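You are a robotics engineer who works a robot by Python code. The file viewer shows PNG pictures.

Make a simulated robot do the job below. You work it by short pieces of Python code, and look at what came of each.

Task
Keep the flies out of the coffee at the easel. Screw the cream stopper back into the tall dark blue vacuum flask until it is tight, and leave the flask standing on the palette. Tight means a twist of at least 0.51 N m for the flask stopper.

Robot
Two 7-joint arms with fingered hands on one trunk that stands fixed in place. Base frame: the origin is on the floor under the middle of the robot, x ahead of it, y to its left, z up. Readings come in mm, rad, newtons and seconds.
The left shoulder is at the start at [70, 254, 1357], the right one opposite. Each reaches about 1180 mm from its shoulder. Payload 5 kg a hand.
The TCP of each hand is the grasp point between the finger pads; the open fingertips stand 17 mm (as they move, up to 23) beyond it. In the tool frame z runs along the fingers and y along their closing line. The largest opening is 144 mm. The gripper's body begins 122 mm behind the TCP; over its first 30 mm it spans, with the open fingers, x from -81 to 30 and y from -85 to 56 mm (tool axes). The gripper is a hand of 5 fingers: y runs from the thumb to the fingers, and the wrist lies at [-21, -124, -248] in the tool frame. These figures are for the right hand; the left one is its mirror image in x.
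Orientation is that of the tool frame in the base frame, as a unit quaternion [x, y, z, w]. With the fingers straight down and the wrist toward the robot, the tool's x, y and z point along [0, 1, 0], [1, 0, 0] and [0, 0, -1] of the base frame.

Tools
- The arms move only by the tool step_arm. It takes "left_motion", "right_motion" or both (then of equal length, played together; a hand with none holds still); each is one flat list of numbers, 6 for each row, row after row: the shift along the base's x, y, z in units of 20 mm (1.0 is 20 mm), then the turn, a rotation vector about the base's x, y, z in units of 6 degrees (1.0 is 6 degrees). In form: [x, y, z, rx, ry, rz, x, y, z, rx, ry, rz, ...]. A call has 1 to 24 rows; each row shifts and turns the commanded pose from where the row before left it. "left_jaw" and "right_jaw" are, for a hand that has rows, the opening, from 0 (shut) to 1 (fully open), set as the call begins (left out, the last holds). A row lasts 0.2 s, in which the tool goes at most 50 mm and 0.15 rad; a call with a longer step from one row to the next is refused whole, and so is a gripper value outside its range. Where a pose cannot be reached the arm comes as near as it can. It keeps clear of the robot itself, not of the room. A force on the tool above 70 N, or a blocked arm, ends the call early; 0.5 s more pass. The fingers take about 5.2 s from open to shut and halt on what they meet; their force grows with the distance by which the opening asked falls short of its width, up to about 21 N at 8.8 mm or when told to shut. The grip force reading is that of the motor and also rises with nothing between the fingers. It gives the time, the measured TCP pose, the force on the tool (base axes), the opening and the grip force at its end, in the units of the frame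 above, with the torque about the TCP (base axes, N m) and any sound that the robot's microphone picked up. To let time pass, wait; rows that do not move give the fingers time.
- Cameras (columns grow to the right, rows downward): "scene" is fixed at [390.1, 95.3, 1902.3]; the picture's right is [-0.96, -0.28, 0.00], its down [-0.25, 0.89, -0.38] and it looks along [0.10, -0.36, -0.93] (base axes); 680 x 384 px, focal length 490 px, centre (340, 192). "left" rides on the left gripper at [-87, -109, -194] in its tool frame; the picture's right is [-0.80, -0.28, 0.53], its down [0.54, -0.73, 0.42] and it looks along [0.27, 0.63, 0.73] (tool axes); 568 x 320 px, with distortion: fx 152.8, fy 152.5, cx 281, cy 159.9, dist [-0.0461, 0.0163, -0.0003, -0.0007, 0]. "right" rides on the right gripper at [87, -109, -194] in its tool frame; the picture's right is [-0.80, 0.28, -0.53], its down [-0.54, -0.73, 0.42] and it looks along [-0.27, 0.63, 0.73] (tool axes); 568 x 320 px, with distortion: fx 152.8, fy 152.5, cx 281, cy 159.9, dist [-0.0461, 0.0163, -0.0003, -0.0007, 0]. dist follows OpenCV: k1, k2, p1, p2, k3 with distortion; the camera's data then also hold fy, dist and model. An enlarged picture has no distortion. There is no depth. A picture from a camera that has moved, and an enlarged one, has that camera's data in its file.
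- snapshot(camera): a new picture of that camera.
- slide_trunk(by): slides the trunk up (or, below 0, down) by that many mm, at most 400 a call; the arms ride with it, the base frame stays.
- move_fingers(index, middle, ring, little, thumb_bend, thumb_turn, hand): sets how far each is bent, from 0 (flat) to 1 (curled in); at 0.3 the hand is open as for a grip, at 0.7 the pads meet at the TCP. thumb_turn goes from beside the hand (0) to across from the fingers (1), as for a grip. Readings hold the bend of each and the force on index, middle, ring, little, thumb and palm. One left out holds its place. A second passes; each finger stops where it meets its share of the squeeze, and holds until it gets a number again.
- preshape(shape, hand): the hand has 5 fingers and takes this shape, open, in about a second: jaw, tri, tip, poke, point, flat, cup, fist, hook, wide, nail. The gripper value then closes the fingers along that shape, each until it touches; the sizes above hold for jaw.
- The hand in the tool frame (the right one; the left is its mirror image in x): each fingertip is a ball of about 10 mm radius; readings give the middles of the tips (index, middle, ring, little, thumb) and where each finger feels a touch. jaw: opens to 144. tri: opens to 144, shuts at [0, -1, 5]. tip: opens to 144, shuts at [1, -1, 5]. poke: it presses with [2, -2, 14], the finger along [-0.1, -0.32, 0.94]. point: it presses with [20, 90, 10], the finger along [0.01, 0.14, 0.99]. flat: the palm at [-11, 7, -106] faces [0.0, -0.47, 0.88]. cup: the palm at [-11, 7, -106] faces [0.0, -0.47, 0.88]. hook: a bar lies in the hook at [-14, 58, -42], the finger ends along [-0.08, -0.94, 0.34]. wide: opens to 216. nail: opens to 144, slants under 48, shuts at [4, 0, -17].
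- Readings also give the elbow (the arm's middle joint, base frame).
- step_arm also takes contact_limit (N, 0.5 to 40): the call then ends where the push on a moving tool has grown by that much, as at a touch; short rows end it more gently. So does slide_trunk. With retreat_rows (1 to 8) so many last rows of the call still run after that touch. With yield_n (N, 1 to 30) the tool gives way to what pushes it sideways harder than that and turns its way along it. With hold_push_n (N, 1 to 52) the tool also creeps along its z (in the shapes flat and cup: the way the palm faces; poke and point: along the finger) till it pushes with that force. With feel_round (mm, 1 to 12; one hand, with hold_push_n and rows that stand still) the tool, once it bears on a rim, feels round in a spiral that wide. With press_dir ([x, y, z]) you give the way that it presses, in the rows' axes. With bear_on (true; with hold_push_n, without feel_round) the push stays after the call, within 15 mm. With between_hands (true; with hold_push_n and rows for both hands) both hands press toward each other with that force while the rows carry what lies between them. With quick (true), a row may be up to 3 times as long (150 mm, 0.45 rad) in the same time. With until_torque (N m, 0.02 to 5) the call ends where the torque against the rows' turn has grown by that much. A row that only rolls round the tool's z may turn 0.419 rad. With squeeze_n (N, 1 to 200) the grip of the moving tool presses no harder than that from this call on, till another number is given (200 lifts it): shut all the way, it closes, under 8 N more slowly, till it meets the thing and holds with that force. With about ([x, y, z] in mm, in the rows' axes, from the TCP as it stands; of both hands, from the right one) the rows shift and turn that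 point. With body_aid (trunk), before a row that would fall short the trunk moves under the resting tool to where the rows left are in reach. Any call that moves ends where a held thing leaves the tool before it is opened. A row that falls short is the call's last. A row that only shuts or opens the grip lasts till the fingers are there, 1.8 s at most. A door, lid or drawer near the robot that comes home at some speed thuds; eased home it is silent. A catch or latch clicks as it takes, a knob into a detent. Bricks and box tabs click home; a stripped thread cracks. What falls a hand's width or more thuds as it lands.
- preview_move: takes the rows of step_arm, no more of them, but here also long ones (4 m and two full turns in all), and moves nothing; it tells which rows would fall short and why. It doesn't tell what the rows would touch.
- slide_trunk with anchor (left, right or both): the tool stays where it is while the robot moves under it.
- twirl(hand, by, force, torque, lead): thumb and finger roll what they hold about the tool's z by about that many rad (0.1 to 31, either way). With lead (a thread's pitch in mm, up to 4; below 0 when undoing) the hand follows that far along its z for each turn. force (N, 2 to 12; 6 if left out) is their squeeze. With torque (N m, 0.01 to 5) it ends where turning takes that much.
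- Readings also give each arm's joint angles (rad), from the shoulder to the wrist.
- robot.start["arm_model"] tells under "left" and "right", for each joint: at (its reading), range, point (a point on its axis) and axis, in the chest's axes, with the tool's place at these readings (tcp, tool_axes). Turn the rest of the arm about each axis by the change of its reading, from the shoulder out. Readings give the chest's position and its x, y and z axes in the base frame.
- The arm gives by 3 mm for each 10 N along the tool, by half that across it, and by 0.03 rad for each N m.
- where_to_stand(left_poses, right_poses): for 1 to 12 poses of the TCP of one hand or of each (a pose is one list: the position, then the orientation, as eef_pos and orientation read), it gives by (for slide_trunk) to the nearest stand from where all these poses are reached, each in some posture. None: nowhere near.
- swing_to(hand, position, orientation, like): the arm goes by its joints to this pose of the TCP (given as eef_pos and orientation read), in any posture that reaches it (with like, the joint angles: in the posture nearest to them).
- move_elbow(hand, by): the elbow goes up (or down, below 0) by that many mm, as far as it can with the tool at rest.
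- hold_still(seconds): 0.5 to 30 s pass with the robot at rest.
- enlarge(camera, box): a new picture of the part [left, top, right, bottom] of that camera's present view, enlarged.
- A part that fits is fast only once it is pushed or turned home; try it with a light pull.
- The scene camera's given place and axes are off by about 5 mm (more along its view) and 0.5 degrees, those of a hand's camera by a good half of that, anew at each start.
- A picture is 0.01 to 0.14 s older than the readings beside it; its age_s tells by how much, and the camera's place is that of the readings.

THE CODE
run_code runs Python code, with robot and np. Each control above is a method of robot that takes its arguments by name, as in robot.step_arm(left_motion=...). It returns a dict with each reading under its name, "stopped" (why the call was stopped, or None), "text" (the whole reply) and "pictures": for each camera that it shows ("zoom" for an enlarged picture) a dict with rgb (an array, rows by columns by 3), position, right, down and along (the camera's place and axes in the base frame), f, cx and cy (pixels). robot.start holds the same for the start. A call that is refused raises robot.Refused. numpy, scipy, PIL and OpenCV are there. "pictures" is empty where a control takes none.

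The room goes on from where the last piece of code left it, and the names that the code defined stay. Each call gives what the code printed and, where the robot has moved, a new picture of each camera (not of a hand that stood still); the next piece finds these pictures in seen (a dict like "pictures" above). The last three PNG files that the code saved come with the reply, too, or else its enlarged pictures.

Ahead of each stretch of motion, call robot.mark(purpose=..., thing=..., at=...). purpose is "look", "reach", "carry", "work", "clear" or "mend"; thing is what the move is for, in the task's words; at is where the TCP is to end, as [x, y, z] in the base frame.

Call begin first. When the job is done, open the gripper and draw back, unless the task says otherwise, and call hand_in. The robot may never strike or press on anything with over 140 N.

Request:
begin()

```text
The code runs in /workdir/runs/start0.
time: 0.0
left_eef_pos: [818.9, 240.7, 1186.3]
left_orientation: [0.707, 0.707, 0.0, -0.001]
left_force: [0.1, 0.3, 0.4]
left_moment: [0.0, 0.02, -0.06]
left_gripper_width: 143.7
left_gripper_force: 0.0
left_shape: jaw
left_bend: [0.3, 0.3, 0.3, 0.3, 0.3, 0.97]
left_finger forces: [0.0, 0.0, 0.0, 0.0, 0.0, 0.1]
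left_fingertips: [[-9.1, 80.8, 4.4], [16.1, 81.8, 5.7], [38.3, 83.1, -0.2], [60.4, 79.5, -25.5], [0.5, -82.3, 2.6]]
left_joint angles: [0.888, 0.283, -0.237, 1.78, 0.349, -1.934, 0.304]
left_elbow: [442.6, 377.8, 1101.9]
right_eef_pos: [701.5, -391.5, 1203.4]
right_orientation: [0.707, 0.707, -0.001, 0.0]
right_force: [-0.8, 0.0, 0.1]
right_moment: [0.01, -0.03, -0.02]
right_gripper_width: 143.6
right_gripper_force: 0.0
right_shape: jaw
right_bend: [0.3, 0.3, 0.3, 0.3, 0.3, 0.97]
right_finger forces: [0.0, 0.1, 0.1, 0.0, 0.1, 0.1]
right_fingertips: [[9.0, 81.0, 4.9], [-16.4, 81.9, 6.2], [-38.7, 83.0, -0.1], [-61.5, 80.0, -26.5], [-0.2, -82.8, 2.8]]
right_joint angles: [1.018, 1.115, -0.654, 2.037, -2.058, 1.555, -2.443]
right_elbow: [276.4, -664.9, 1265.8]
trunk travel left (down, up): [-455.0, 485.0]
chest position: [7.3, -1.1, 1356.3]
chest axes: [[1.0, -0.0004, -0.0058], [0.0004, 1.0, 0.0012], [0.0058, -0.0012, 1.0]]
at 0 s; pictures: scene, right, left
```

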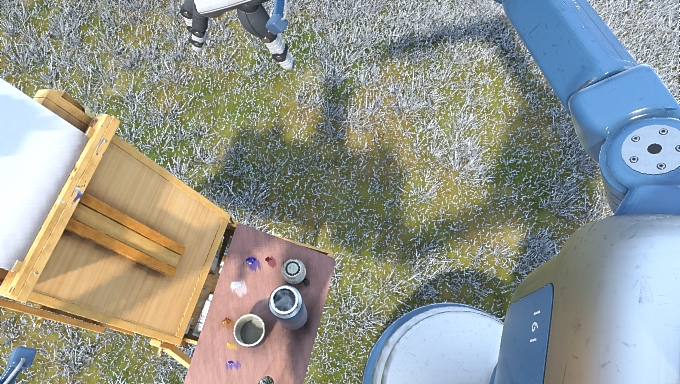

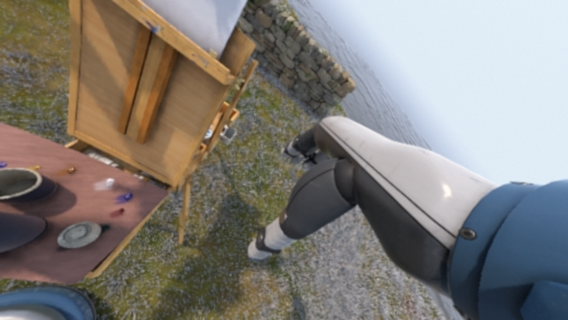

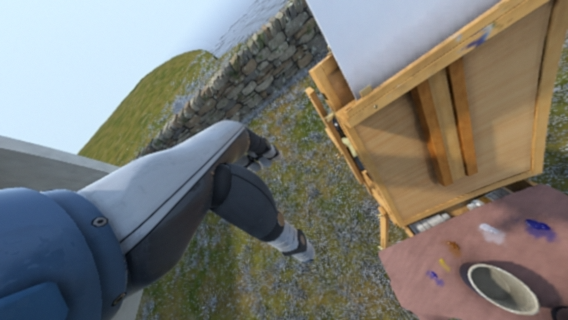

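```python
from PIL import Image
import cv2
S=robot.start
print(S.keys())
for k,p in S['pictures'].items():
    print(k,{a:b for a,b in p.items() if a!='rgb'})
print(S['arm_model'])
z=robot.enlarge(camera='scene',box=[210,240,350,384])
print(z['text'])
Z1=z['pictures']['zoom']; print({a:b for a,b in Z1.items() if a!='rgb'},Z1['rgb'].shape)
z=robot.enlarge(camera='right',box=[0,150,170,290]); Z2=z['pictures']['zoom']
z=robot.enlarge(camera='left',box=[420,200,568,320]); Z3=z['pictures']['zoom']
```

```text
dict_keys(['stopped', 'text', 'time', 'left_eef_pos', 'left_orientation', 'left_force', 'left_moment', 'left_gripper_width', 'left_gripper_force', 'left_shape', 'left_bend', 'left_finger forces', 'left_fingertips', 'left_joint angles', 'left_elbow', 'right_eef_pos', 'right_orientation', 'right_force', 'right_moment', 'right_gripper_width', 'right_gripper_force', 'right_shape', 'right_bend', 'right_finger forces', 'right_fingertips', 'right_joint angles', 'right_elbow', 'trunk travel left (down, up)', 'chest position', 'chest axes', 'pictures', 'arm_model'])
scene {'position': array([ 390.1,   95.3, 1902.3]), 'right': array([-0.9614, -0.275 ,  0.    ]), 'down': array([-0.2549,  0.8911, -0.3753]), 'along': array([ 0.1032, -0.3608, -0.9269]), 'f': 489.5, 'cx': 340.0, 'cy': 192.0, 'age_s': 0.092}
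right {'position': array([ 594. , -303.9, 1397.3]), 'right': array([ 0.2824, -0.7974,  0.5334]), 'down': array([-0.7265, -0.5408, -0.4239]), 'along': array([ 0.6265, -0.2677, -0.732 ]), 'f': 152.8, 'cx': 281.0, 'cy': 159.9, 'fy': 152.5, 'dist': array([-0.0461,  0.0163, -0.0003, -0.0007,  0.    ]), 'model': 'radial', 'age_s': 0.045}
left {'position': array([ 709.9,  153.1, 1379.3]), 'right': array([-0.285 , -0.7953, -0.535 ]), 'down': array([-0.7254,  0.5438, -0.4219]), 'along': array([ 0.6265,  0.2679, -0.7319]), 'f': 152.8, 'cx': 281.0, 'cy': 159.9, 'fy': 152.5, 'dist': array([-0.0461,  0.0163, -0.0003, -0.0007,  0.    ]), 'model': 'radial', 'age_s': 0.032}
{'left': {'at': [0.88837, 0.28327, -0.23806, 1.77989, 0.34907, -1.934, 0.30351], 'range': [[-1.15192, 2.96706], [-0.40143, 2.56563], [-2.56563, 2.56563], [0.03491, 2.51327], [-2.86234, 2.86234], [-2.00713, 2.00713], [-3.00197, 3.00197]], 'point': [[62.2, 173.4, 0.6], [62.2, 255.4, 0.5], [167.3, 294.5, -84.0], [435.7, 377.9, -255.9], [534.0, 347.3, -157.2], [678.0, 265.5, 85.5], [711.6, 265.5, 41.9]], 'axis': [[0.0, -1.0, 0.0012], [0.6263, 0.001, 0.7796], [-0.7486, -0.2787, 0.6017], [0.064, -0.9335, -0.3527], [-0.4902, 0.2784, -0.826], [-0.2371, -0.9545, -0.1811], [-0.61, 0.0012, 0.7924]], 'slides': [False, False, False, False, False, False, False], 'tcp': [804.8, 243.9, -161.4], 'tool_axes': [[0.0002, 1.0, -0.0013], [0.9999, -0.0002, 0.0102], [0.0102, -0.0013, -0.9999]]}, 'right': {'at': [1.01823, 1.11527, -0.6538, 2.03628, -2.05757, 1.55526, -2.44433], 'range': [[-1.15192, 2.96706], [-0.40143, 2.56563], [-2.56563, 2.56563], [0.03491, 2.51327], [-2.86234, 2.86234], [-2.00713, 2.00713], [-3.00197, 3.00197]], 'point': [[62.2, -170.0, 1.0], [62.2, -252.0, 1.1], [114.9, -378.2, -30.8], [268.9, -663.0, -91.5], [379.9, -598.2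, -29.7], [561.2, -409.4, 103.6], [594.7, -409.5, 60.1]], 'axis': [[0.0, -1.0, 0.0012], [-0.5199, -0.0011, -0.8542], [0.3757, -0.8983, -0.2276], [-0.2927, -0.3481, 0.8906], [0.6171, 0.6427, 0.454], [-0.5087, 0.766, -0.3931], [0.61, -0.0016, -0.7924]], 'slides': [False, False, False, False, False, False, False], 'tcp': [688.0, -388.6, -143.3], 'tool_axes': [[0.0003, 1.0, -0.0018], [0.9999, -0.0003, 0.0102], [0.0102, -0.0018, -0.9999]]}}
2.67 times; it has an f, cx and cy of its own
{'position': array([ 390.1,   95.3, 1902.3]), 'right': array([-0.9614, -0.275 ,  0.    ]), 'down': array([-0.2549,  0.8911, -0.3753]), 'along': array([ 0.1032, -0.3608, -0.9269]), 'f': 1305.4, 'cx': 500.0, 'cy': -128.0, 'age_s': 0.092} (384, 680, 3)
at 0 s; pictures: 002_zoom.png, 003_zoom.png, 004_zoom.png
```

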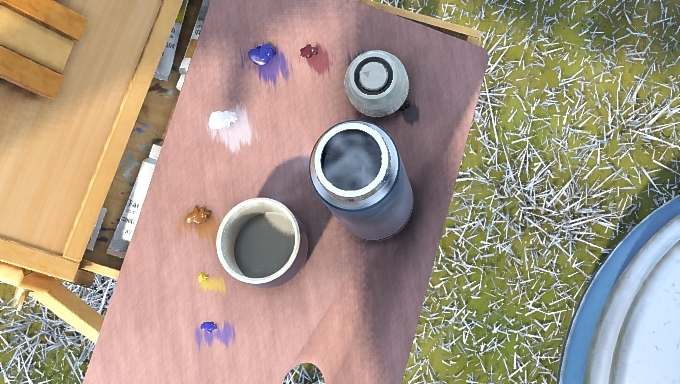

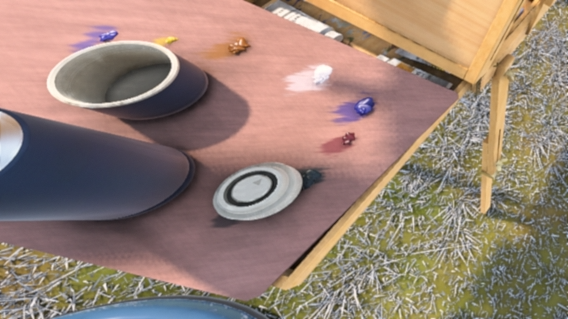

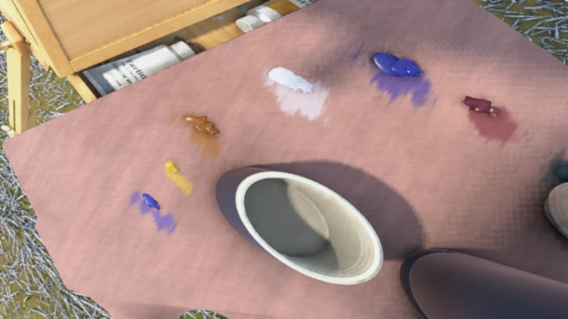

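```python
def zm(cam,box,name=None,scale=1.5):
    z=robot.enlarge(camera=cam,box=box); P=z['pictures']['zoom']
    print(z['text'],{a:b for a,b in P.items() if a!='rgb'})
    if name:
        im=Image.fromarray(P['rgb'].astype(np.uint8)); im=im.resize((int(im.width*scale),int(im.height*scale)),Image.LANCZOS); im.save(name)
    return P
A1=zm('scene',[264,253,324,288],'a1.png',2)
A2=zm('scene',[244,278,334,334],'a2.png',2)
A3=zm('right',[45,212,115,258],'a3.png',2)
```

```text
10.97 times; it has an f, cx and cy of its own {'position': array([ 390.1,   95.3, 1902.3]), 'right': array([-0.9614, -0.275 ,  0.    ]), 'down': array([-0.2549,  0.8911, -0.3753]), 'along': array([ 0.1032, -0.3608, -0.9269]), 'f': 5370.7, 'cx': 844.7, 'cy': -669.3, 'age_s': 0.092}
6.86 times; it has an f, cx and cy of its own {'position': array([ 390.1,   95.3, 1902.3]), 'right': array([-0.9614, -0.275 ,  0.    ]), 'down': array([-0.2549,  0.8911, -0.3753]), 'along': array([ 0.1032, -0.3608, -0.9269]), 'f': 3356.7, 'cx': 689.7, 'cy': -589.7, 'age_s': 0.092}
6.58 times; it has an f, cx and cy of its own {'position': array([ 594. , -303.9, 1397.3]), 'right': array([ 0.2824, -0.7974,  0.5334]), 'down': array([-0.7265, -0.5408, -0.4239]), 'along': array([ 0.6265, -0.2677, -0.732 ]), 'f': 1005.4, 'cx': 1629.8, 'cy': -348.1, 'age_s': 0.045}
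at 0 s; pictures: a1.png, a2.png, a3.png
```

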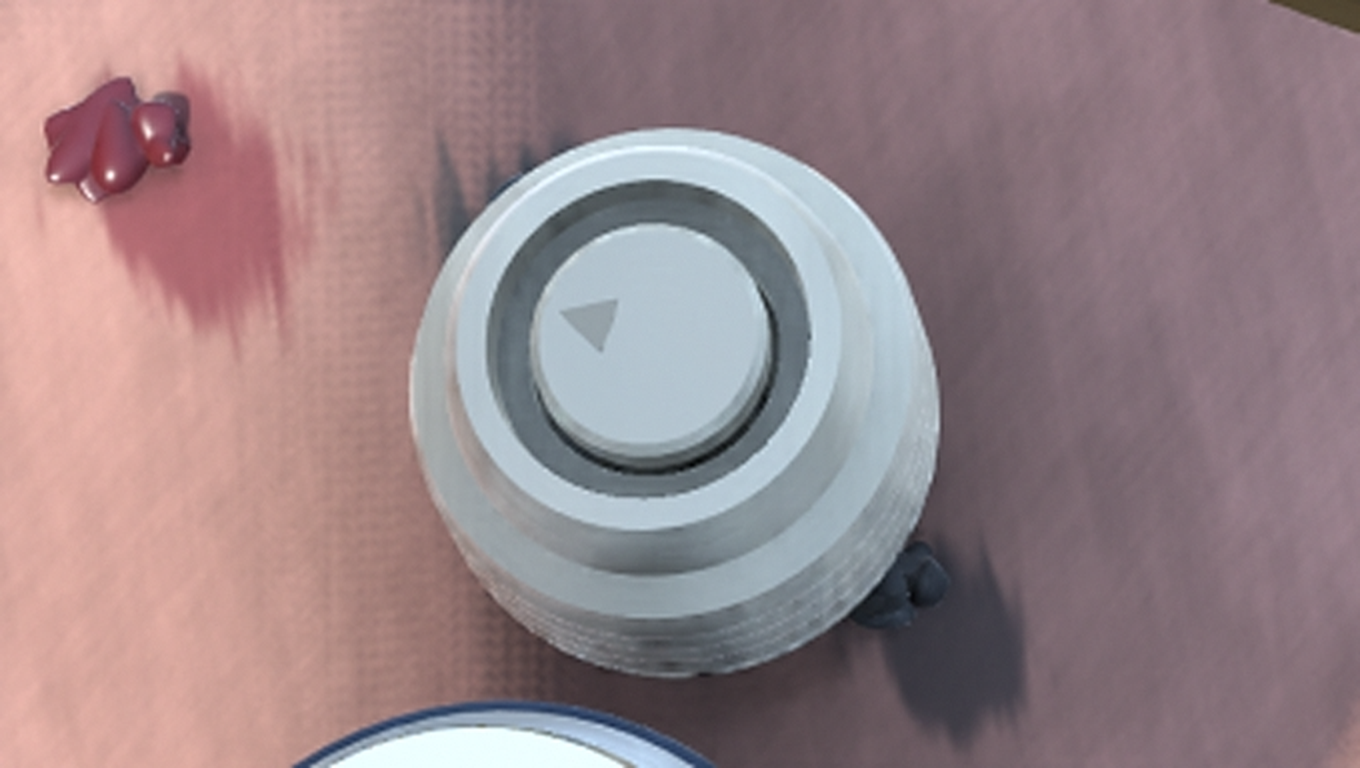

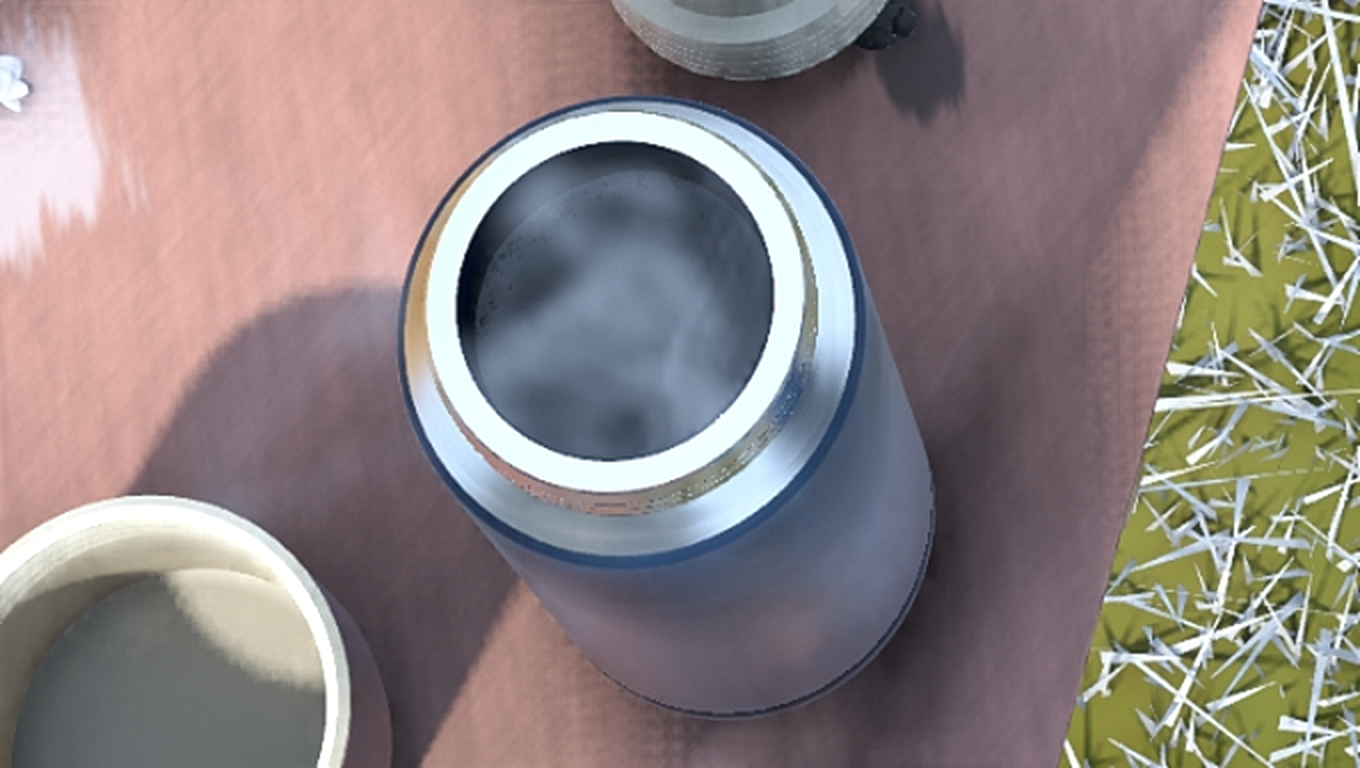

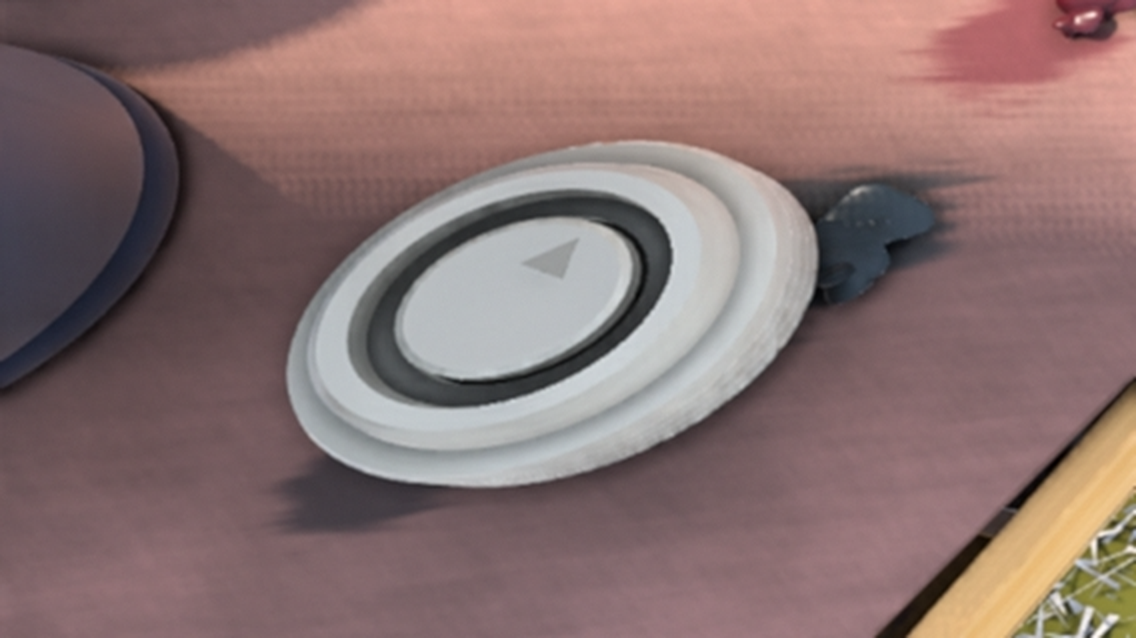

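```python
def ray(P,u,v):
    x=(u-P['cx'])/P['f']; y=(v-P['cy'])/P.get('fy',P['f'])
    if 'dist' in P:
        K=np.array([[P['f'],0,P['cx']],[0,P['fy'],P['cy']],[0,0,1]])
        x,y=cv2.undistortPointsIter(np.array([[[u,v]]],float),K,np.array(P['dist']),None,None,(3,100,1e-9))[0,0]
    d=P['along']+x*P['right']+y*P['down']
    return np.array(P['position'],float),d/np.linalg.norm(d)
def proj(P,X):
    X=np.atleast_2d(X)-P['position']
    x=X@P['right']/(X@P['along']); y=X@P['down']/(X@P['along'])
    if 'dist' in P:
        k1,k2,p1,p2,k3=P['dist']; r2=x*x+y*y; s=1+k1*r2+k2*r2**2+k3*r2**3
        x,y=x*s+2*p1*x*y+p2*(r2+2*x*x), y*s+p1*(r2+2*y*y)+2*p2*x*y
    return np.stack([P['cx']+P['f']*x,P['cy']+P.get('fy',P['f'])*y],-1)
def tri(*rays):
    A=np.zeros((3,3));b=np.zeros(3)
    for o,d in rays:
        M=np.eye(3)-np.outer(d,d);A+=M;b+=M@o
    X=np.linalg.solve(A,b)
    return X.round(1),[round(float(np.linalg.norm(np.cross(X-o,d))),1) for o,d in rays]
def onz(P,u,v,z):
    o,d=ray(P,u,v); return o+d*(z-o[2])/d[2]
print('tri tip',tri(ray(A1,561/2,313/2),ray(A3,579/2,238/2)))
print('button c',tri(ray(A1,652/2,334/2),ray(A3,514/2,297/2)))
print('red',tri(ray(Z1,308,51),ray(Z2,347,139),ray(Z3,480,105)))
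print('blue',tri(ray(Z1,262,54),ray(Z2,364,105),ray(Z3,396,66)))
print('white',tri(ray(Z1,222,119),ray(Z2,322,74),ray(Z3,290,79)))
print('ochre',tri(ray(Z1,198,214),ray(Z2,239,45),ray(Z3,202,124)))
print('sblue',tri(ray(Z1,208,327),ray(Z2,108,36),ray(Z3,150,201)))
print('mug rim c',tri(ray(Z1,258,241),ray(Z2,113,74),ray(Z3,309,227)))
B1=zm('right',[0,190,60,260],'b1.png',2)
B2=zm('left',[520,270,568,320],'b2.png',2)
B3=zm('scene',[0,60,400,384],'b3.png',2)
```

```text
tri tip (array([ 566.4, -116.7,  836.1]), [2.5, 2.5])
button c (array([ 556.8, -117. ,  837.2]), [2.6, 2.6])
red (array([ 624.3, -131.8,  789.3]), [4.6, 2.7, 3.0])
blue (array([ 662.1, -117.6,  791.3]), [3.9, 2.4, 4.3])
white (array([675.8, -56. , 788.8]), [4.6, 2.4, 3.4])
ochre (array([667. ,  24.8, 791.7]), [3.7, 2.0, 3.3])
sblue (array([627.7, 104.7, 789.1]), [4.5, 2.4, 2.7])
mug rim c (array([599.5,  33.3, 849.7]), [4.9, 2.9, 2.7])
4.44 times; it has an f, cx and cy of its own {'position': array([ 594. , -303.9, 1397.3]), 'right': array([ 0.2824, -0.7974,  0.5334]), 'down': array([-0.7265, -0.5408, -0.4239]), 'along': array([ 0.6265, -0.2677, -0.732 ]), 'f': 679.0, 'cx': 1387.5, 'cy': -131.6, 'age_s': 0.045}
6.26 times; it has an f, cx and cy of its own {'position': array([ 709.9,  153.1, 1379.3]), 'right': array([-0.285 , -0.7953, -0.535 ]), 'down': array([-0.7254,  0.5438, -0.4219]), 'along': array([ 0.6265,  0.2679, -0.7319]), 'f': 956.0, 'cx': -1302.4, 'cy': -659.2, 'age_s': 0.032}
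1.19 times; it has an f, cx and cy of its own {'position': array([ 390.1,   95.3, 1902.3]), 'right': array([-0.9614, -0.275 ,  0.    ]), 'down': array([-0.2549,  0.8911, -0.3753]), 'along': array([ 0.1032, -0.3608, -0.9269]), 'f': 580.2, 'cx': 403.0, 'cy': 156.4, 'age_s': 0.092}
at 0 s; pictures: b1.png, b2.png, b3.png
```

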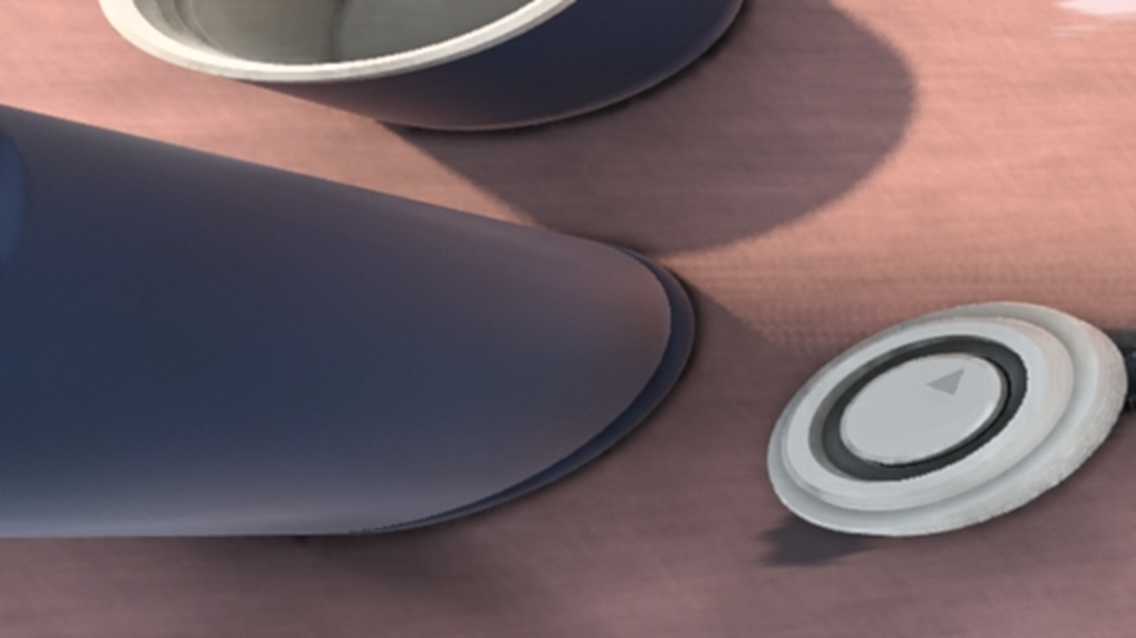

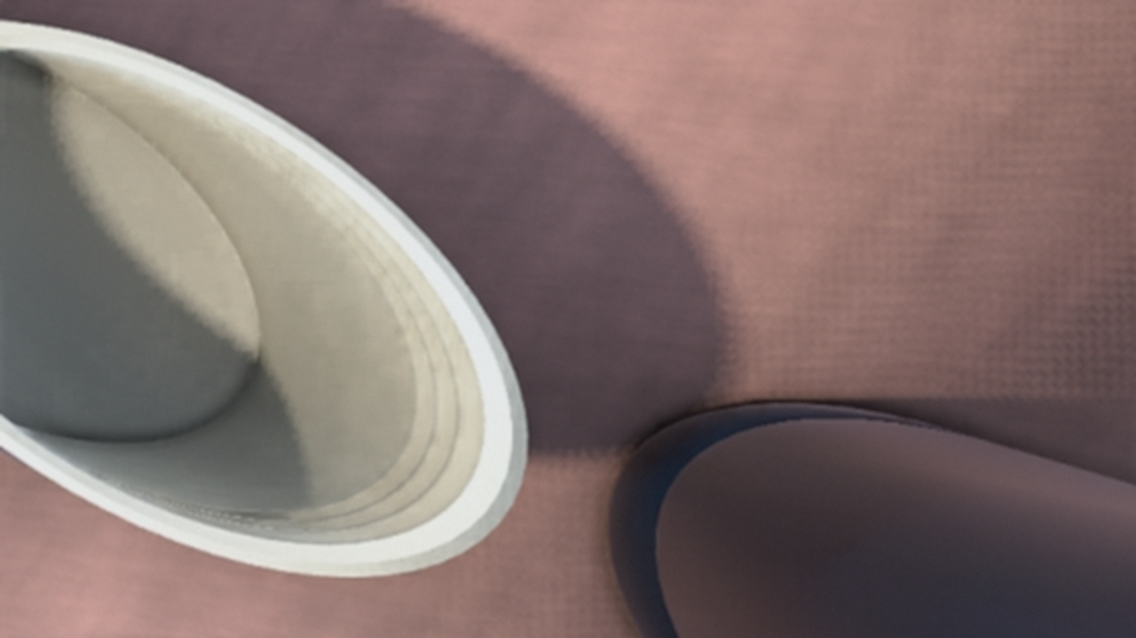

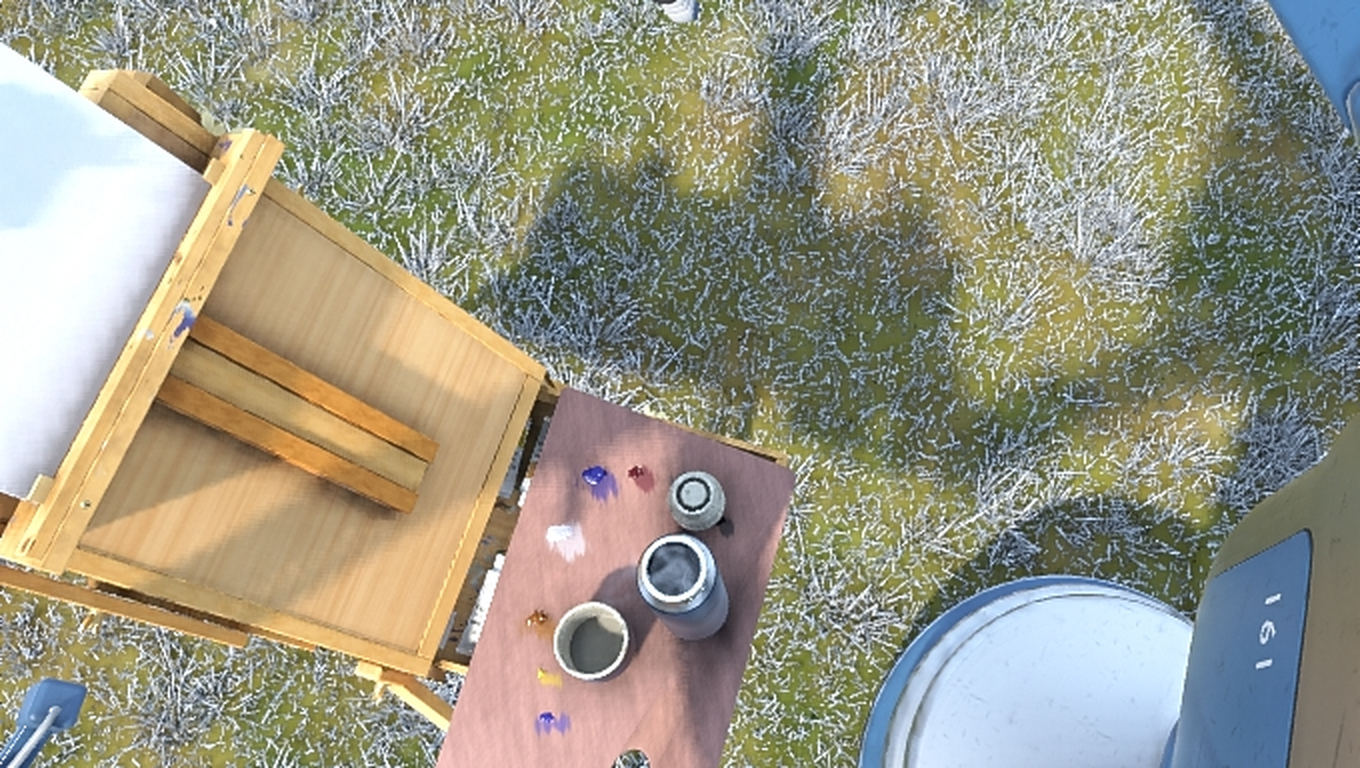

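```python
from scipy.optimize import least_squares
from scipy.spatial.transform import Rotation as Rot
def circ(P,pts,z,s=2):
    X=np.array([onz(P,u/s,v/s,z) for u,v in pts])[:,:2]
    r=least_squares(lambda p:np.linalg.norm(X-p[:2],axis=1)-p[2],[*X.mean(0),30])
    return r.x.round(1),np.abs(r.fun).max().round(2)
zp=786
print('flask base scene',circ(A2,[(935,510),(920,590),(880,652),(810,700),(730,718),(660,708),(600,675)],zp+3))
print('flask base right',circ(B1,[(630,250),(675,277),(695,325),(680,380),(620,442),(540,488),(440,523)],zp+1))
print('flask base left',circ(B2,[(638,636),(615,580),(610,520),(630,460),(690,417),(780,402),(860,410)],zp+1))
for z in (900,920,940,960,980,1000):
    print(z,'shoulder',circ(A2,[(398,340),(430,215),(520,128),(640,95),(760,130),(835,210),(866,320),(840,440),(760,530),(630,568),(510,537),(430,455)],z),
      'rim out',circ(A2,[(427,300),(616,110),(805,300),(616,492),(482,166),(750,435)],z),'rim in',circ(A2,[(457,300),(616,141),(775,300),(616,461)],z))
print('stopper base',circ(A1,[(470,565),(530,632),(600,668),(680,677),(780,655),(860,600),(920,520),(940,420)],zp))
for z in (800,805,810,815,820,825,830,837):
    print(z,'skirt top',circ(A1,[(410,385),(440,265),(530,168),(670,127),(800,165),(890,260),(905,460),(800,580),(660,618),(520,580),(440,495)],z),'upper base',circ(A1,[(447,360),(480,480),(560,552),(655,576),(770,545),(850,460),(872,360)],z),'top',circ(A1,[(457,340),(648,147),(840,338),(648,529)],z))
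print('mug',circ(Z1,[(216,241),(258,198),(301,241),(258,284)],850,1))
```

```text
flask base scene (array([533.6, -24.8,  33. ]), np.float64(0.24))
flask base right (array([528.4, -28.2,  32.3]), np.float64(0.26))
flask base left (array([525.1, -27. ,  32.8]), np.float64(0.14))
900 shoulder (array([541.6, -33.5,  34.6]), np.float64(0.52)) rim out (array([545.4, -37.1,  28.2]), np.float64(0.41)) rim in (array([545.3, -37. ,  23.5]), np.float64(0.03))
920 shoulder (array([538.6, -30.9,  33.9]), np.float64(0.51)) rim out (array([542.3, -34.4,  27.6]), np.float64(0.4)) rim in (array([542.2, -34.3,  23. ]), np.float64(0.03))
940 shoulder (array([535.6, -28.4,  33.2]), np.float64(0.5)) rim out (array([539.2, -31.8,  27. ]), np.float64(0.39)) rim in (array([539.1, -31.7,  22.5]), np.float64(0.03))
960 shoulder (array([532.5, -25.8,  32.5]), np.float64(0.49)) rim out (array([536.1, -29.1,  26.5]), np.float64(0.38)) rim in (array([536. , -29. ,  22.1]), np.float64(0.03))
980 shoulder (array([529.5, -23.2,  31.8]), np.float64(0.48)) rim out (array([533. , -26.5,  25.9]), np.float64(0.38)) rim in (array([532.9, -26.4,  21.6]), np.float64(0.03))
1000 shoulder (array([526.5, -20.7,  31.1]), np.float64(0.47)) rim out (array([529.9, -23.8,  25.4]), np.float64(0.37)) rim in (array([529.9, -23.8,  21.1]), np.float64(0.03))
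stopper base (array([ 560.9, -118.1,   26.8]), np.float64(0.22))
800 skirt top (array([ 562.5, -119.9,   26.2]), np.float64(0.73)) upper base (array([ 563.1, -120.6,   22.1]), np.float64(0.24)) top (array([ 565.3, -123. ,   20.1]), np.float64(0.13))
805 skirt top (array([ 561.7, -118.9,   26.1]), np.float64(0.73)) upper base (array([ 562.3, -119.6,   22. ]), np.float64(0.24)) top (array([ 564.5, -122. ,   20. ]), np.float64(0.13))
810 skirt top (array([ 561. , -118. ,   25.9]), np.float64(0.72)) upper base (array([ 561.5, -118.6,   21.9]), np.float64(0.24)) top (array([ 563.7, -121. ,   19.9]), np.float64(0.13))
815 skirt top (array([ 560.2, -117. ,   25.8]), np.float64(0.72)) upper base (array([ 560.7, -117.7,   21.8]), np.float64(0.24)) top (array([ 562.9, -120. ,   19.8]), np.float64(0.13))
820 skirt top (array([ 559.4, -116. ,   25.7]), np.float64(0.72)) upper base (array([ 559.9, -116.7,   21.7]), np.float64(0.24)) top (array([ 562.1, -119.1,   19.7]), np.float64(0.13))
825 skirt top (array([ 558.6, -115. ,   25.6]), np.float64(0.71)) upper base (array([ 559.2, -115.7,   21.6]), np.float64(0.24)) top (array([ 561.3, -118.1,   19.6]), np.float64(0.13))
830 skirt top (array([ 557.8, -114. ,   25.5]), np.float64(0.71)) upper base (array([ 558.4, -114.7,   21.5]), np.float64(0.24)) top (array([ 560.5, -117.1,   19.5]), np.float64(0.13))
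837 skirt top (array([ 556.7, -112.7,   25.3]), np.float64(0.71)) upper base (array([ 557.3, -113.3,   21.4]), np.float64(0.23)) top (array([ 559.4, -115.7,   19.4]), np.float64(0.13))
mug (array([603.1,  35.8,  32.9]), np.float64(0.3))
at 0 s; pictures: none, as the robot has not moved
```

```python
C1=zm('right',[60,0,290,130],'c1.png',2)
C2=zm('left',[300,0,568,150],'c2.png',2)
C3=zm('scene',[170,0,310,80],'c3.png',2)
```

```text
2.36 times; it has an f, cx and cy of its own {'position': array([ 594. , -303.9, 1397.3]), 'right': array([ 0.2824, -0.7974,  0.5334]), 'down': array([-0.7265, -0.5408, -0.4239]), 'along': array([ 0.6265, -0.2677, -0.732 ]), 'f': 360.3, 'cx': 538.3, 'cy': 389.7, 'age_s': 0.045}
2.05 times; it has an f, cx and cy of its own {'position': array([ 709.9,  153.1, 1379.3]), 'right': array([-0.285 , -0.7953, -0.535 ]), 'down': array([-0.7254,  0.5438, -0.4219]), 'along': array([ 0.6265,  0.2679, -0.7319]), 'f': 312.9, 'cx': -22.1, 'cy': 338.5, 'age_s': 0.032}
4.80 times; it has an f, cx and cy of its own {'position': array([ 390.1,   95.3, 1902.3]), 'right': array([-0.9614, -0.275 ,  0.    ]), 'down': array([-0.2549,  0.8911, -0.3753]), 'along': array([ 0.1032, -0.3608, -0.9269]), 'f': 2349.7, 'cx': 820.0, 'cy': 921.6, 'age_s': 0.092}
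at 0 s; pictures: c1.png, c2.png, c3.png
```

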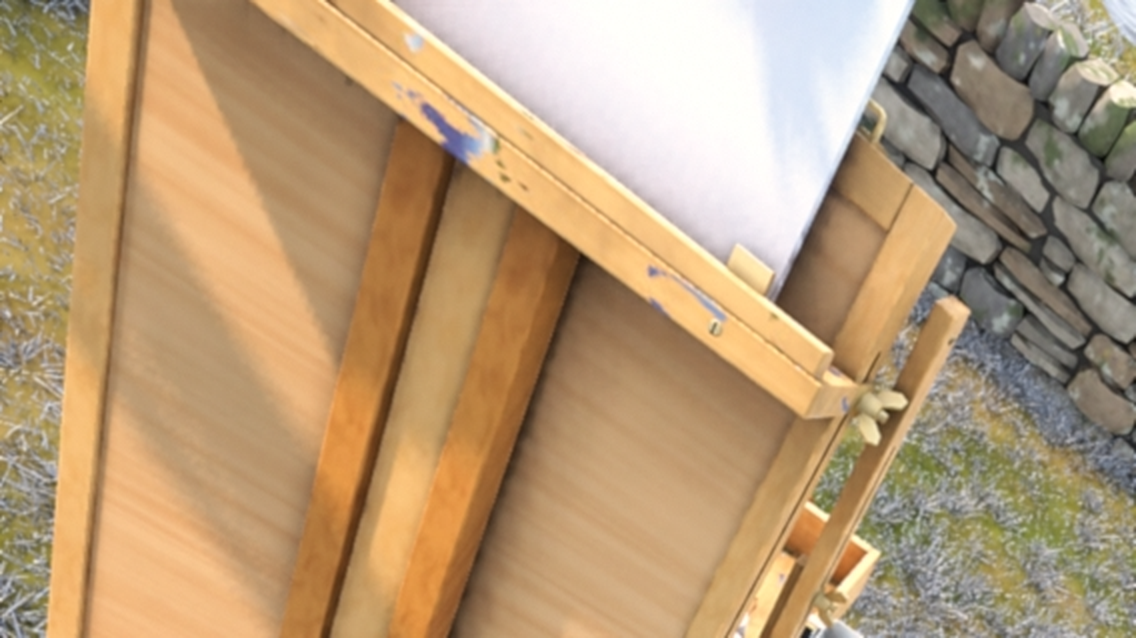

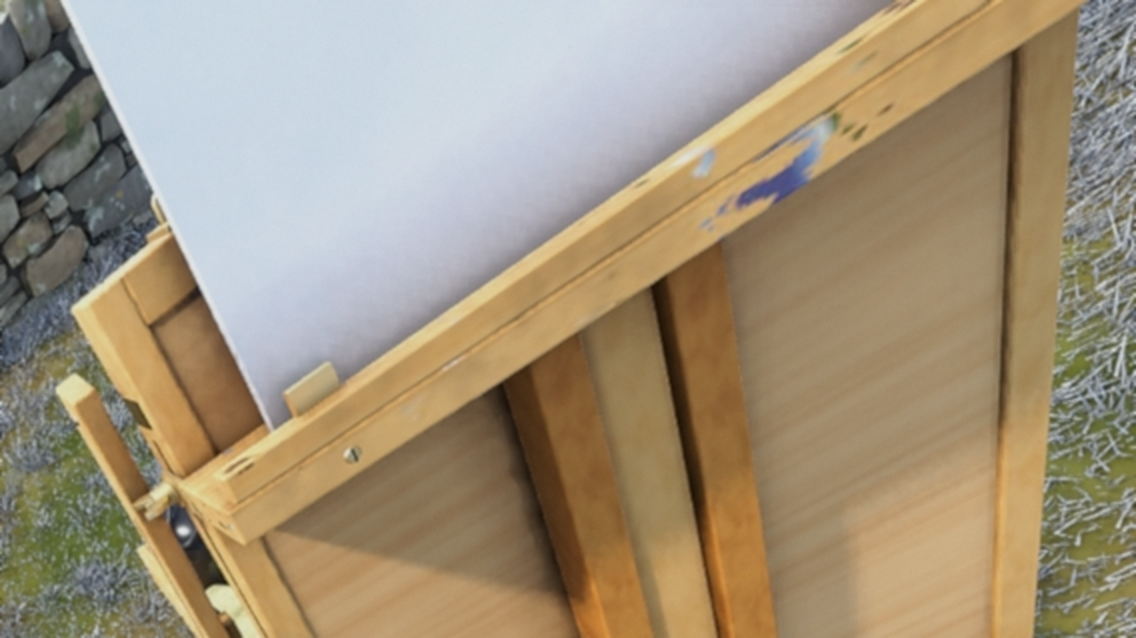

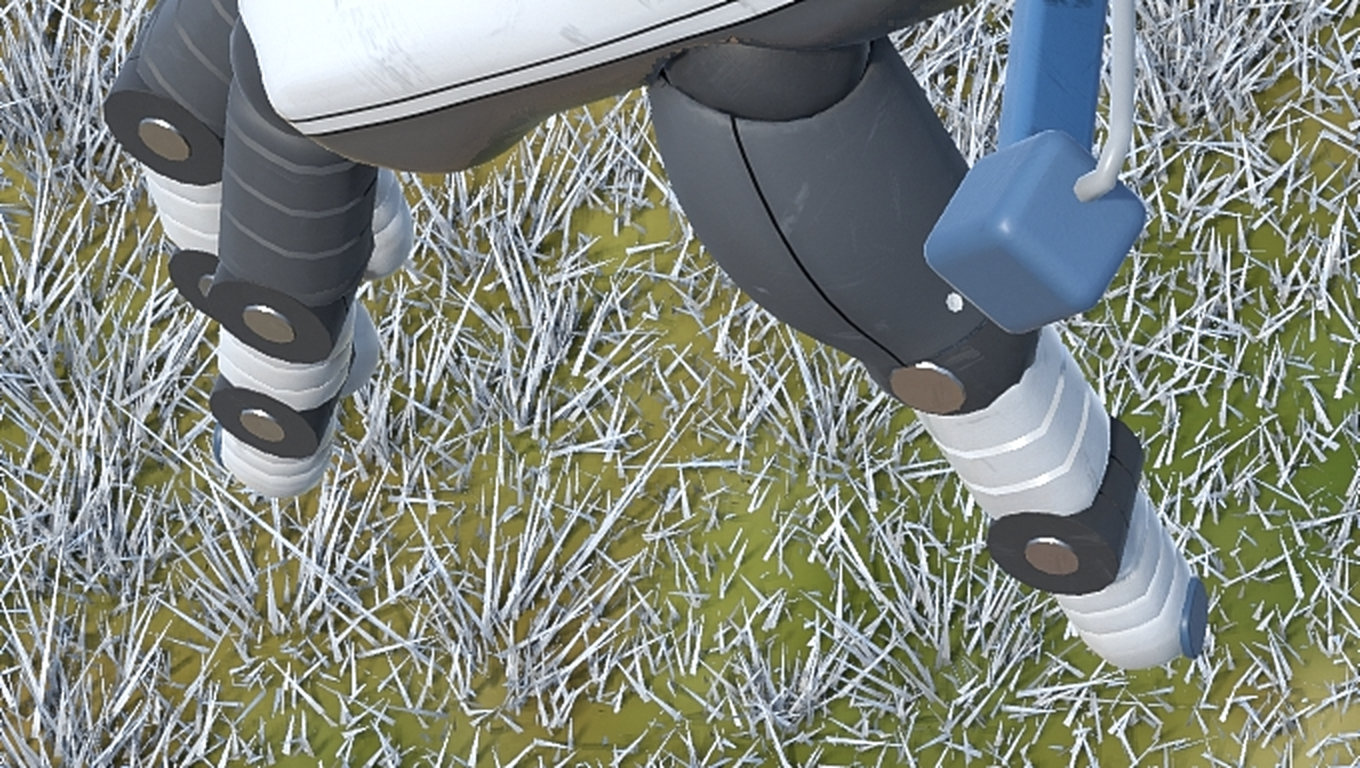

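```python
obs={
 'tritip':[('s',A1,561/2,313/2),('r',A3,579/2,238/2)],
 'button':[('s',A1,652/2,334/2),('r',A3,514/2,297/2)],
 'red':[('s',Z1,308,51),('r',Z2,347,139),('l',Z3,480,105)],
 'blue':[('s',Z1,262,54),('r',Z2,364,105),('l',Z3,396,66)],
 'white':[('s',Z1,222,119),('r',Z2,322,74),('l',Z3,290,79)],
 'ochre':[('s',Z1,198,214),('r',Z2,239,45),('l',Z3,202,124)],
 'sblue':[('s',Z1,208,327),('r',Z2,108,36),('l',Z3,150,201)],
 'ledge_spot':[('s',B3,150/2,335/2),('r',C1,414/2,42/2),('l',C2,698/2,162/2)],
 'ledge_blue':[('s',B3,184/2,327/2),('r',C1,445/2,128/2),('l',C2,778/2,187/2)],
 'screwL':[('s',B3,86/2,505/2),('l',C2,352/2,455/2)],
 'screwR':[('s',B3,252/2,192/2),('r',C1,716/2,328/2)],
 'ledgeR':[('s',B3,284/2,147/2),('r',C1,806/2,418/2)],
 'ledgeL':[('s',B3,62/2,573/2),('l',C2,246/2,545/2)],
}
for k,o in obs.items(): print(k,tri(*[ray(P,u,v) for c,P,u,v in o]))
def adj(P,d):
    Q=dict(P); M=np.stack([P['right'],P['down'],P['along']],1)
    U,_,Vt=np.linalg.svd(M); M=U@Vt
    M2=M@Rot.from_rotvec(d[3:]).as_matrix()
    Q['position']=P['position']+M@d[:3]; Q['right'],Q['down'],Q['along']=M2.T
    return Q
keys=list(obs)
X0=np.array([tri(*[ray(P,u,v) for c,P,u,v in obs[k]])[0] for k in keys])
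sig={'s':np.array([3,3,5,.005,.005,.005]),'r':np.array([1.7,1.7,3,.003,.003,.003]),'l':np.array([1.7,1.7,3,.003,.003,.003])}
Rr=Rot.from_quat(S['right_orientation']); tips=Rr.apply(np.array(S['right_fingertips']))+S['right_eef_pos']
print('tips proj',proj(C3,tips)*2)
def res(p):
    D={'s':p[:6],'r':p[6:12],'l':p[12:18]}; X=p[18:].reshape(-1,3); r=[]
    for c in D: r+=list(D[c]/sig[c])
    for k,x in zip(keys,X):
        for c,P,u,v in obs[k]:
            o,d=ray(adj(P,D[c]),u,v); r+=list(np.cross(x-o,d)/(0.3 if k in('tritip','button') else 0.9))
    for x,(u,v) in ((tips[0],(280,446)),(tips[4],(1140,612))):
        o,d=ray(adj(C3,D['s']),u/2,v/2); r+=list(np.cross(x-o,d)/2.0)
    return np.array(r)
sol=least_squares(res,np.r_[np.zeros(18),X0.ravel()],x_scale='jac')
D={'s':sol.x[:6],'r':sol.x[6:12],'l':sol.x[12:18]}
print({k:v.round(4) for k,v in D.items()},sol.cost)
for k,x in zip(keys,sol.x[18:].reshape(-1,3)): print(k,x.round(1))
```

```text
tritip (array([ 566.4, -116.7,  836.1]), [2.5, 2.5])
button (array([ 556.8, -117. ,  837.2]), [2.6, 2.6])
red (array([ 624.3, -131.8,  789.3]), [4.6, 2.7, 3.0])
blue (array([ 662.1, -117.6,  791.3]), [3.9, 2.4, 4.3])
white (array([675.8, -56. , 788.8]), [4.6, 2.4, 3.4])
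ochre (array([667. ,  24.8, 791.7]), [3.7, 2.0, 3.3])
sblue (array([627.7, 104.7, 789.1]), [4.5, 2.4, 2.7])
ledge_spot (array([ 871.5,  -47.6, 1198.4]), [2.2, 1.6, 3.4])
ledge_blue (array([ 862.1,  -62.7, 1183. ]), [3.3, 2.8, 5.3])
screwL (array([ 860.5,   63.9, 1188.1]), [3.7, 3.7])
screwR (array([ 868. , -166.4, 1182.8]), [0.7, 0.7])
ledgeR (array([ 868.5, -209.4, 1173.2]), [0.7, 0.7])
ledgeL (array([ 858.6,  105.4, 1180.7]), [3.7, 3.7])
tips proj [[ 304.89236281  422.49973822]
 [ 353.64329974  319.27943589]
 [ 384.09944293  202.71827354]
 [ 409.58815765   10.46195412]
 [1165.15735629  576.89190997]]
{'s': array([ 1.4751e+00, -2.2041e+00, -1.2346e+00,  2.1000e-03,  4.5000e-03,
       -2.3000e-03]), 'r': array([-7.0230e-01,  1.4555e+00,  5.1650e-01, -8.0000e-04,  1.1000e-03,
       -1.2000e-03]), 'l': array([-1.0720e+00, -2.5311e+00, -1.4144e+00,  1.0000e-03,  5.0000e-04,
       -3.3000e-03])} 9.944721512840268
tritip [ 563.2 -120.9  839.6]
button [ 553.6 -121.2  840.5]
red [ 622.9 -136.   788.6]
blue [ 660.7 -121.8  790.6]
white [674.5 -60.1 787.5]
ochre [665.7  20.9 789.7]
sblue [626.2 101.2 786.3]
ledge_spot [ 870.5  -50.4 1198.7]
ledge_blue [ 861.1  -65.7 1183.3]
screwL [ 862.3   60.3 1185.5]
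screwR [ 862.6 -169.7 1185. ]
ledgeR [ 862.5 -212.3 1176.3]
ledgeL [ 861.3  102.1 1176.5]
at 0 s; pictures: none, as the robot has not moved
```

```python
a1,a2,z1=[adj(P,D['s']) for P in (A1,A2,Z1)]; a3,b1,z2=[adj(P,D['r']) for P in (A3,B1,Z2)]; b2,z3=[adj(P,D['l']) for P in (B2,Z3)]
for zp in (783,787,791):
  print(zp,'flask base',circ(a2,[(935,510),(920,590),(880,652),(810,700),(730,718),(660,708),(600,675)],zp),
   circ(b1,[(630,250),(675,277),(695,325),(680,380),(620,442),(540,488),(440,523)],zp),
   circ(b2,[(638,636),(615,580),(610,520),(630,460),(690,417),(780,402),(860,410)],zp))
for z in (940,950,960,970,980,990):
    print(z,'shoulder',circ(a2,[(398,340),(430,215),(520,128),(640,95),(760,130),(835,210),(866,320),(840,440),(760,530),(630,568),(510,537),(430,455)],z),
      'rim out',circ(a2,[(427,300),(616,110),(805,300),(616,492)],z))
for z in (785,790,795,800,805):
    print(z,'stopper base',circ(a1,[(470,565),(530,632),(600,668),(680,677),(780,655),(860,600),(920,520),(940,420)],z),circ(a3,[(560,480),(640,451),(720,405),(790,335),(818,260),(800,205)],z))
for z in (810,815,820,825,830,835,840):
    print(z,'skirt top',circ(a1,[(410,385),(440,265),(530,168),(670,127),(800,165),(905,460),(800,580),(660,618),(520,580),(440,495)],z),'upper base',circ(a1,[(447,360),(480,480),(560,552),(655,576),(770,545),(850,460),(872,360)],z),'top',circ(a1,[(457,340),(648,147),(840,338),(648,529)],z))
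for z in (850,860,870):
    print(z,'mug',circ(z1,[(216,241),(258,198),(301,241),(258,284)],z,1),circ(z2,[(47,85),(70,56),(130,41),(179,62),(160,92),(90,108)],z,1),circ(z3,[(236,197),(270,171),(340,197),(383,258),(350,284),(280,260)],z,1))
def Rdown(b):  # tool z down, tool y at yaw b (deg)
    return Rot.from_euler('z',b,degrees=True)*Rot.from_matrix(np.array([[0,1,0],[1,0,0],[0,0,-1]]).T)
def Rside(a):  # left hand, tool x down, z at yaw a
    return Rot.from_euler('z',a,degrees=True)*Rot.from_matrix(np.array([[0,0,-1],[0,1,0],[1,0,0]]).T)
def row(p0,R0,p1,R1):
    return list((np.array(p1)-p0)/20)+list(np.degrees((R1*R0.inv()).as_rotvec())/6)
pl=np.array(S['left_eef_pos']);Rl=Rot.from_quat(S['left_orientation'])
pr=np.array(S['right_eef_pos'])
for a in (-15,-30):
    zt=Rside(a).apply([0,0,1]); g=np.array([526,-31,915.])
    print(a,robot.preview_move(left_motion=row(pl,Rl,g-110*zt+[0,0,60],Rside(a))+row(g-110*zt+[0,0,60],Rside(a),g,Rside(a)))['text'])
m=row(pr,Rr,[554,-121,900],Rdown(15))+[0,0,-4.5,0,0,0]+[0,0,11,0,0,0]+[-1.4,4.5,0,0,0,0]+[0,0,-2,0,0,0]
print(robot.preview_move(right_motion=m+[0,0,0,0,0,2.5]*14)['text'])
print(robot.preview_move(right_motion=m+[0,0,0,0,0,-2.5]*14)['text'])
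```

```text
783 flask base (array([528.9, -31.3,  33.2]), np.float64(0.24)) (array([527. , -28.7,  32.5]), np.float64(0.26)) (array([525.3, -31.9,  33.2]), np.float64(0.14))
787 flask base (array([528.4, -30.8,  33.1]), np.float64(0.24)) (array([527.5, -30.5,  32.3]), np.float64(0.26)) (array([526.5, -30.6,  33. ]), np.float64(0.14))
791 flask base (array([527.9, -30.4,  33. ]), np.float64(0.24)) (array([527.9, -32.3,  32. ]), np.float64(0.26)) (array([527.8, -29.4,  32.7]), np.float64(0.14))
940 shoulder (array([530.8, -33.7,  33.3]), np.float64(0.5)) rim out (array([534.4, -37.1,  26.9]), np.float64(0.04))
950 shoulder (array([529.3, -32.4,  32.9]), np.float64(0.5)) rim out (array([532.9, -35.8,  26.6]), np.float64(0.04))
960 shoulder (array([527.9, -31.1,  32.6]), np.float64(0.49)) rim out (array([531.4, -34.4,  26.3]), np.float64(0.04))
970 shoulder (array([526.4, -29.8,  32.2]), np.float64(0.48)) rim out (array([529.9, -33.1,  26.1]), np.float64(0.04))
980 shoulder (array([524.9, -28.5,  31.9]), np.float64(0.48)) rim out (array([528.4, -31.7,  25.8]), np.float64(0.04))
990 shoulder (array([523.5, -27.1,  31.5]), np.float64(0.47)) rim out (array([526.9, -30.4,  25.5]), np.float64(0.04))
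785 stopper base (array([ 555.8, -124.2,   26.8]), np.float64(0.22)) (array([ 550.8, -113.4,   27.5]), np.float64(0.21))
790 stopper base (array([ 555. , -123.3,   26.7]), np.float64(0.22)) (array([ 551.2, -114.9,   27.2]), np.float64(0.21))
795 stopper base (array([ 554.3, -122.3,   26.6]), np.float64(0.22)) (array([ 551.5, -116.5,   27. ]), np.float64(0.21))
800 stopper base (array([ 553.5, -121.3,   26.5]), np.float64(0.22)) (array([ 551.9, -118. ,   26.8]), np.float64(0.2))
805 stopper base (array([ 552.8, -120.4,   26.4]), np.float64(0.22)) (array([ 552.2, -119.6,   26.6]), np.float64(0.2))
810 skirt top (array([ 555.7, -123.9,   26. ]), np.float64(0.64)) upper base (array([ 556.3, -124.6,   22. ]), np.float64(0.23)) top (array([ 558.5, -127. ,   19.9]), np.float64(0.14))
815 skirt top (array([ 554.9, -122.9,   25.9]), np.float64(0.64)) upper base (array([ 555.5, -123.6,   21.9]), np.float64(0.23)) top (array([ 557.7, -126. ,   19.8]), np.float64(0.14))
820 skirt top (array([ 554.2, -121.9,   25.8]), np.float64(0.64)) upper base (array([ 554.8, -122.6,   21.8]), np.float64(0.23)) top (array([ 556.9, -125. ,   19.7]), np.float64(0.14))
825 skirt top (array([ 553.4, -120.9,   25.7]), np.float64(0.63)) upper base (array([ 554. , -121.6,   21.7]), np.float64(0.23)) top (array([ 556.2, -124. ,   19.6]), np.float64(0.14))
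830 skirt top (array([ 552.7, -120. ,   25.5]), np.float64(0.63)) upper base (array([ 553.2, -120.6,   21.6]), np.float64(0.23)) top (array([ 555.4, -123. ,   19.6]), np.float64(0.14))
835 skirt top (array([ 551.9, -119. ,   25.4]), np.float64(0.63)) upper base (array([ 552.5, -119.6,   21.5]), np.float64(0.23)) top (array([ 554.6, -122. ,   19.5]), np.float64(0.14))
840 skirt top (array([ 551.1, -118. ,   25.3]), np.float64(0.62)) upper base (array([ 551.7, -118.6,   21.4]), np.float64(0.23)) top (array([ 553.8, -120.9,   19.4]), np.float64(0.14))
850 mug (array([598. ,  30.3,  32.9]), np.float64(0.28)) (array([598.8,  26. ,  32.8]), np.float64(0.55)) (array([600.4,  30.5,  32.2]), np.float64(0.5))
860 mug (array([596. ,  30.9,  32.6]), np.float64(0.28)) (array([598.7,  19.9,  32.2]), np.float64(0.54)) (array([602.4,  32.8,  31.6]), np.float64(0.49))
870 mug (array([594. ,  31.5,  32.3]), np.float64(0.28)) (array([598.6,  13.9,  31.6]), np.float64(0.53)) (array([604.5,  35.1,  31. ]), np.float64(0.48))
-15 left hand would fall short: row 1, 2 (row 1: joint 4 at its end (1 is at the shoulder); short by 245.0 mm and 0.925 rad; another posture of the arm reaches the last pose; with body_aid the robot looks for a place from which the rows are in reach)
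left fingertips at the last pose, as now bent (base frame): [[550.0, 47.0, 925.0], [551.0, 48.0, 900.0], [546.0, 51.0, 877.0], [520.0, 54.0, 855.0], [506.0, -111.0, 916.0]]
-30 left hand would fall short: row 1, 2 (row 1: joint 4 at its end (1 is at the shoulder); short by 226.0 mm and 0.838 rad; another posture of the arm reaches the last pose; with body_aid the robot looks for a place from which the rows are in reach)
left fingertips at the last pose, as now bent (base frame): [[569.0, 38.0, 925.0], [570.0, 38.0, 900.0], [566.0, 42.0, 877.0], [542.0, 53.0, 855.0], [485.0, -103.0, 916.0]]
right hand would fall short: row 10, 11, 12, 13, 14, 15, 16, 17, 18, 19 (row 10: joint 3, 7 at its end (1 is at the shoulder); short by 2.0 mm and 0.14 rad; another posture of the arm reaches the last pose; with body_aid the robot looks for a place from which the rows are in reach)
right fingertips at the last pose, as now bent (base frame): [[474.0, -93.0, 987.0], [456.0, -76.0, 986.0], [439.0, -61.0, 992.0], [425.0, -43.0, 1018.0], [584.0, 29.0, 989.0]]
every row is in reach
right fingertips at the last pose, as now bent (base frame): [[444.0, -18.0, 987.0], [450.0, 7.0, 986.0], [455.0, 29.0, 992.0], [464.0, 50.0, 1018.0], [605.0, -51.0, 989.0]]
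at 0 s; pictures: scene
```

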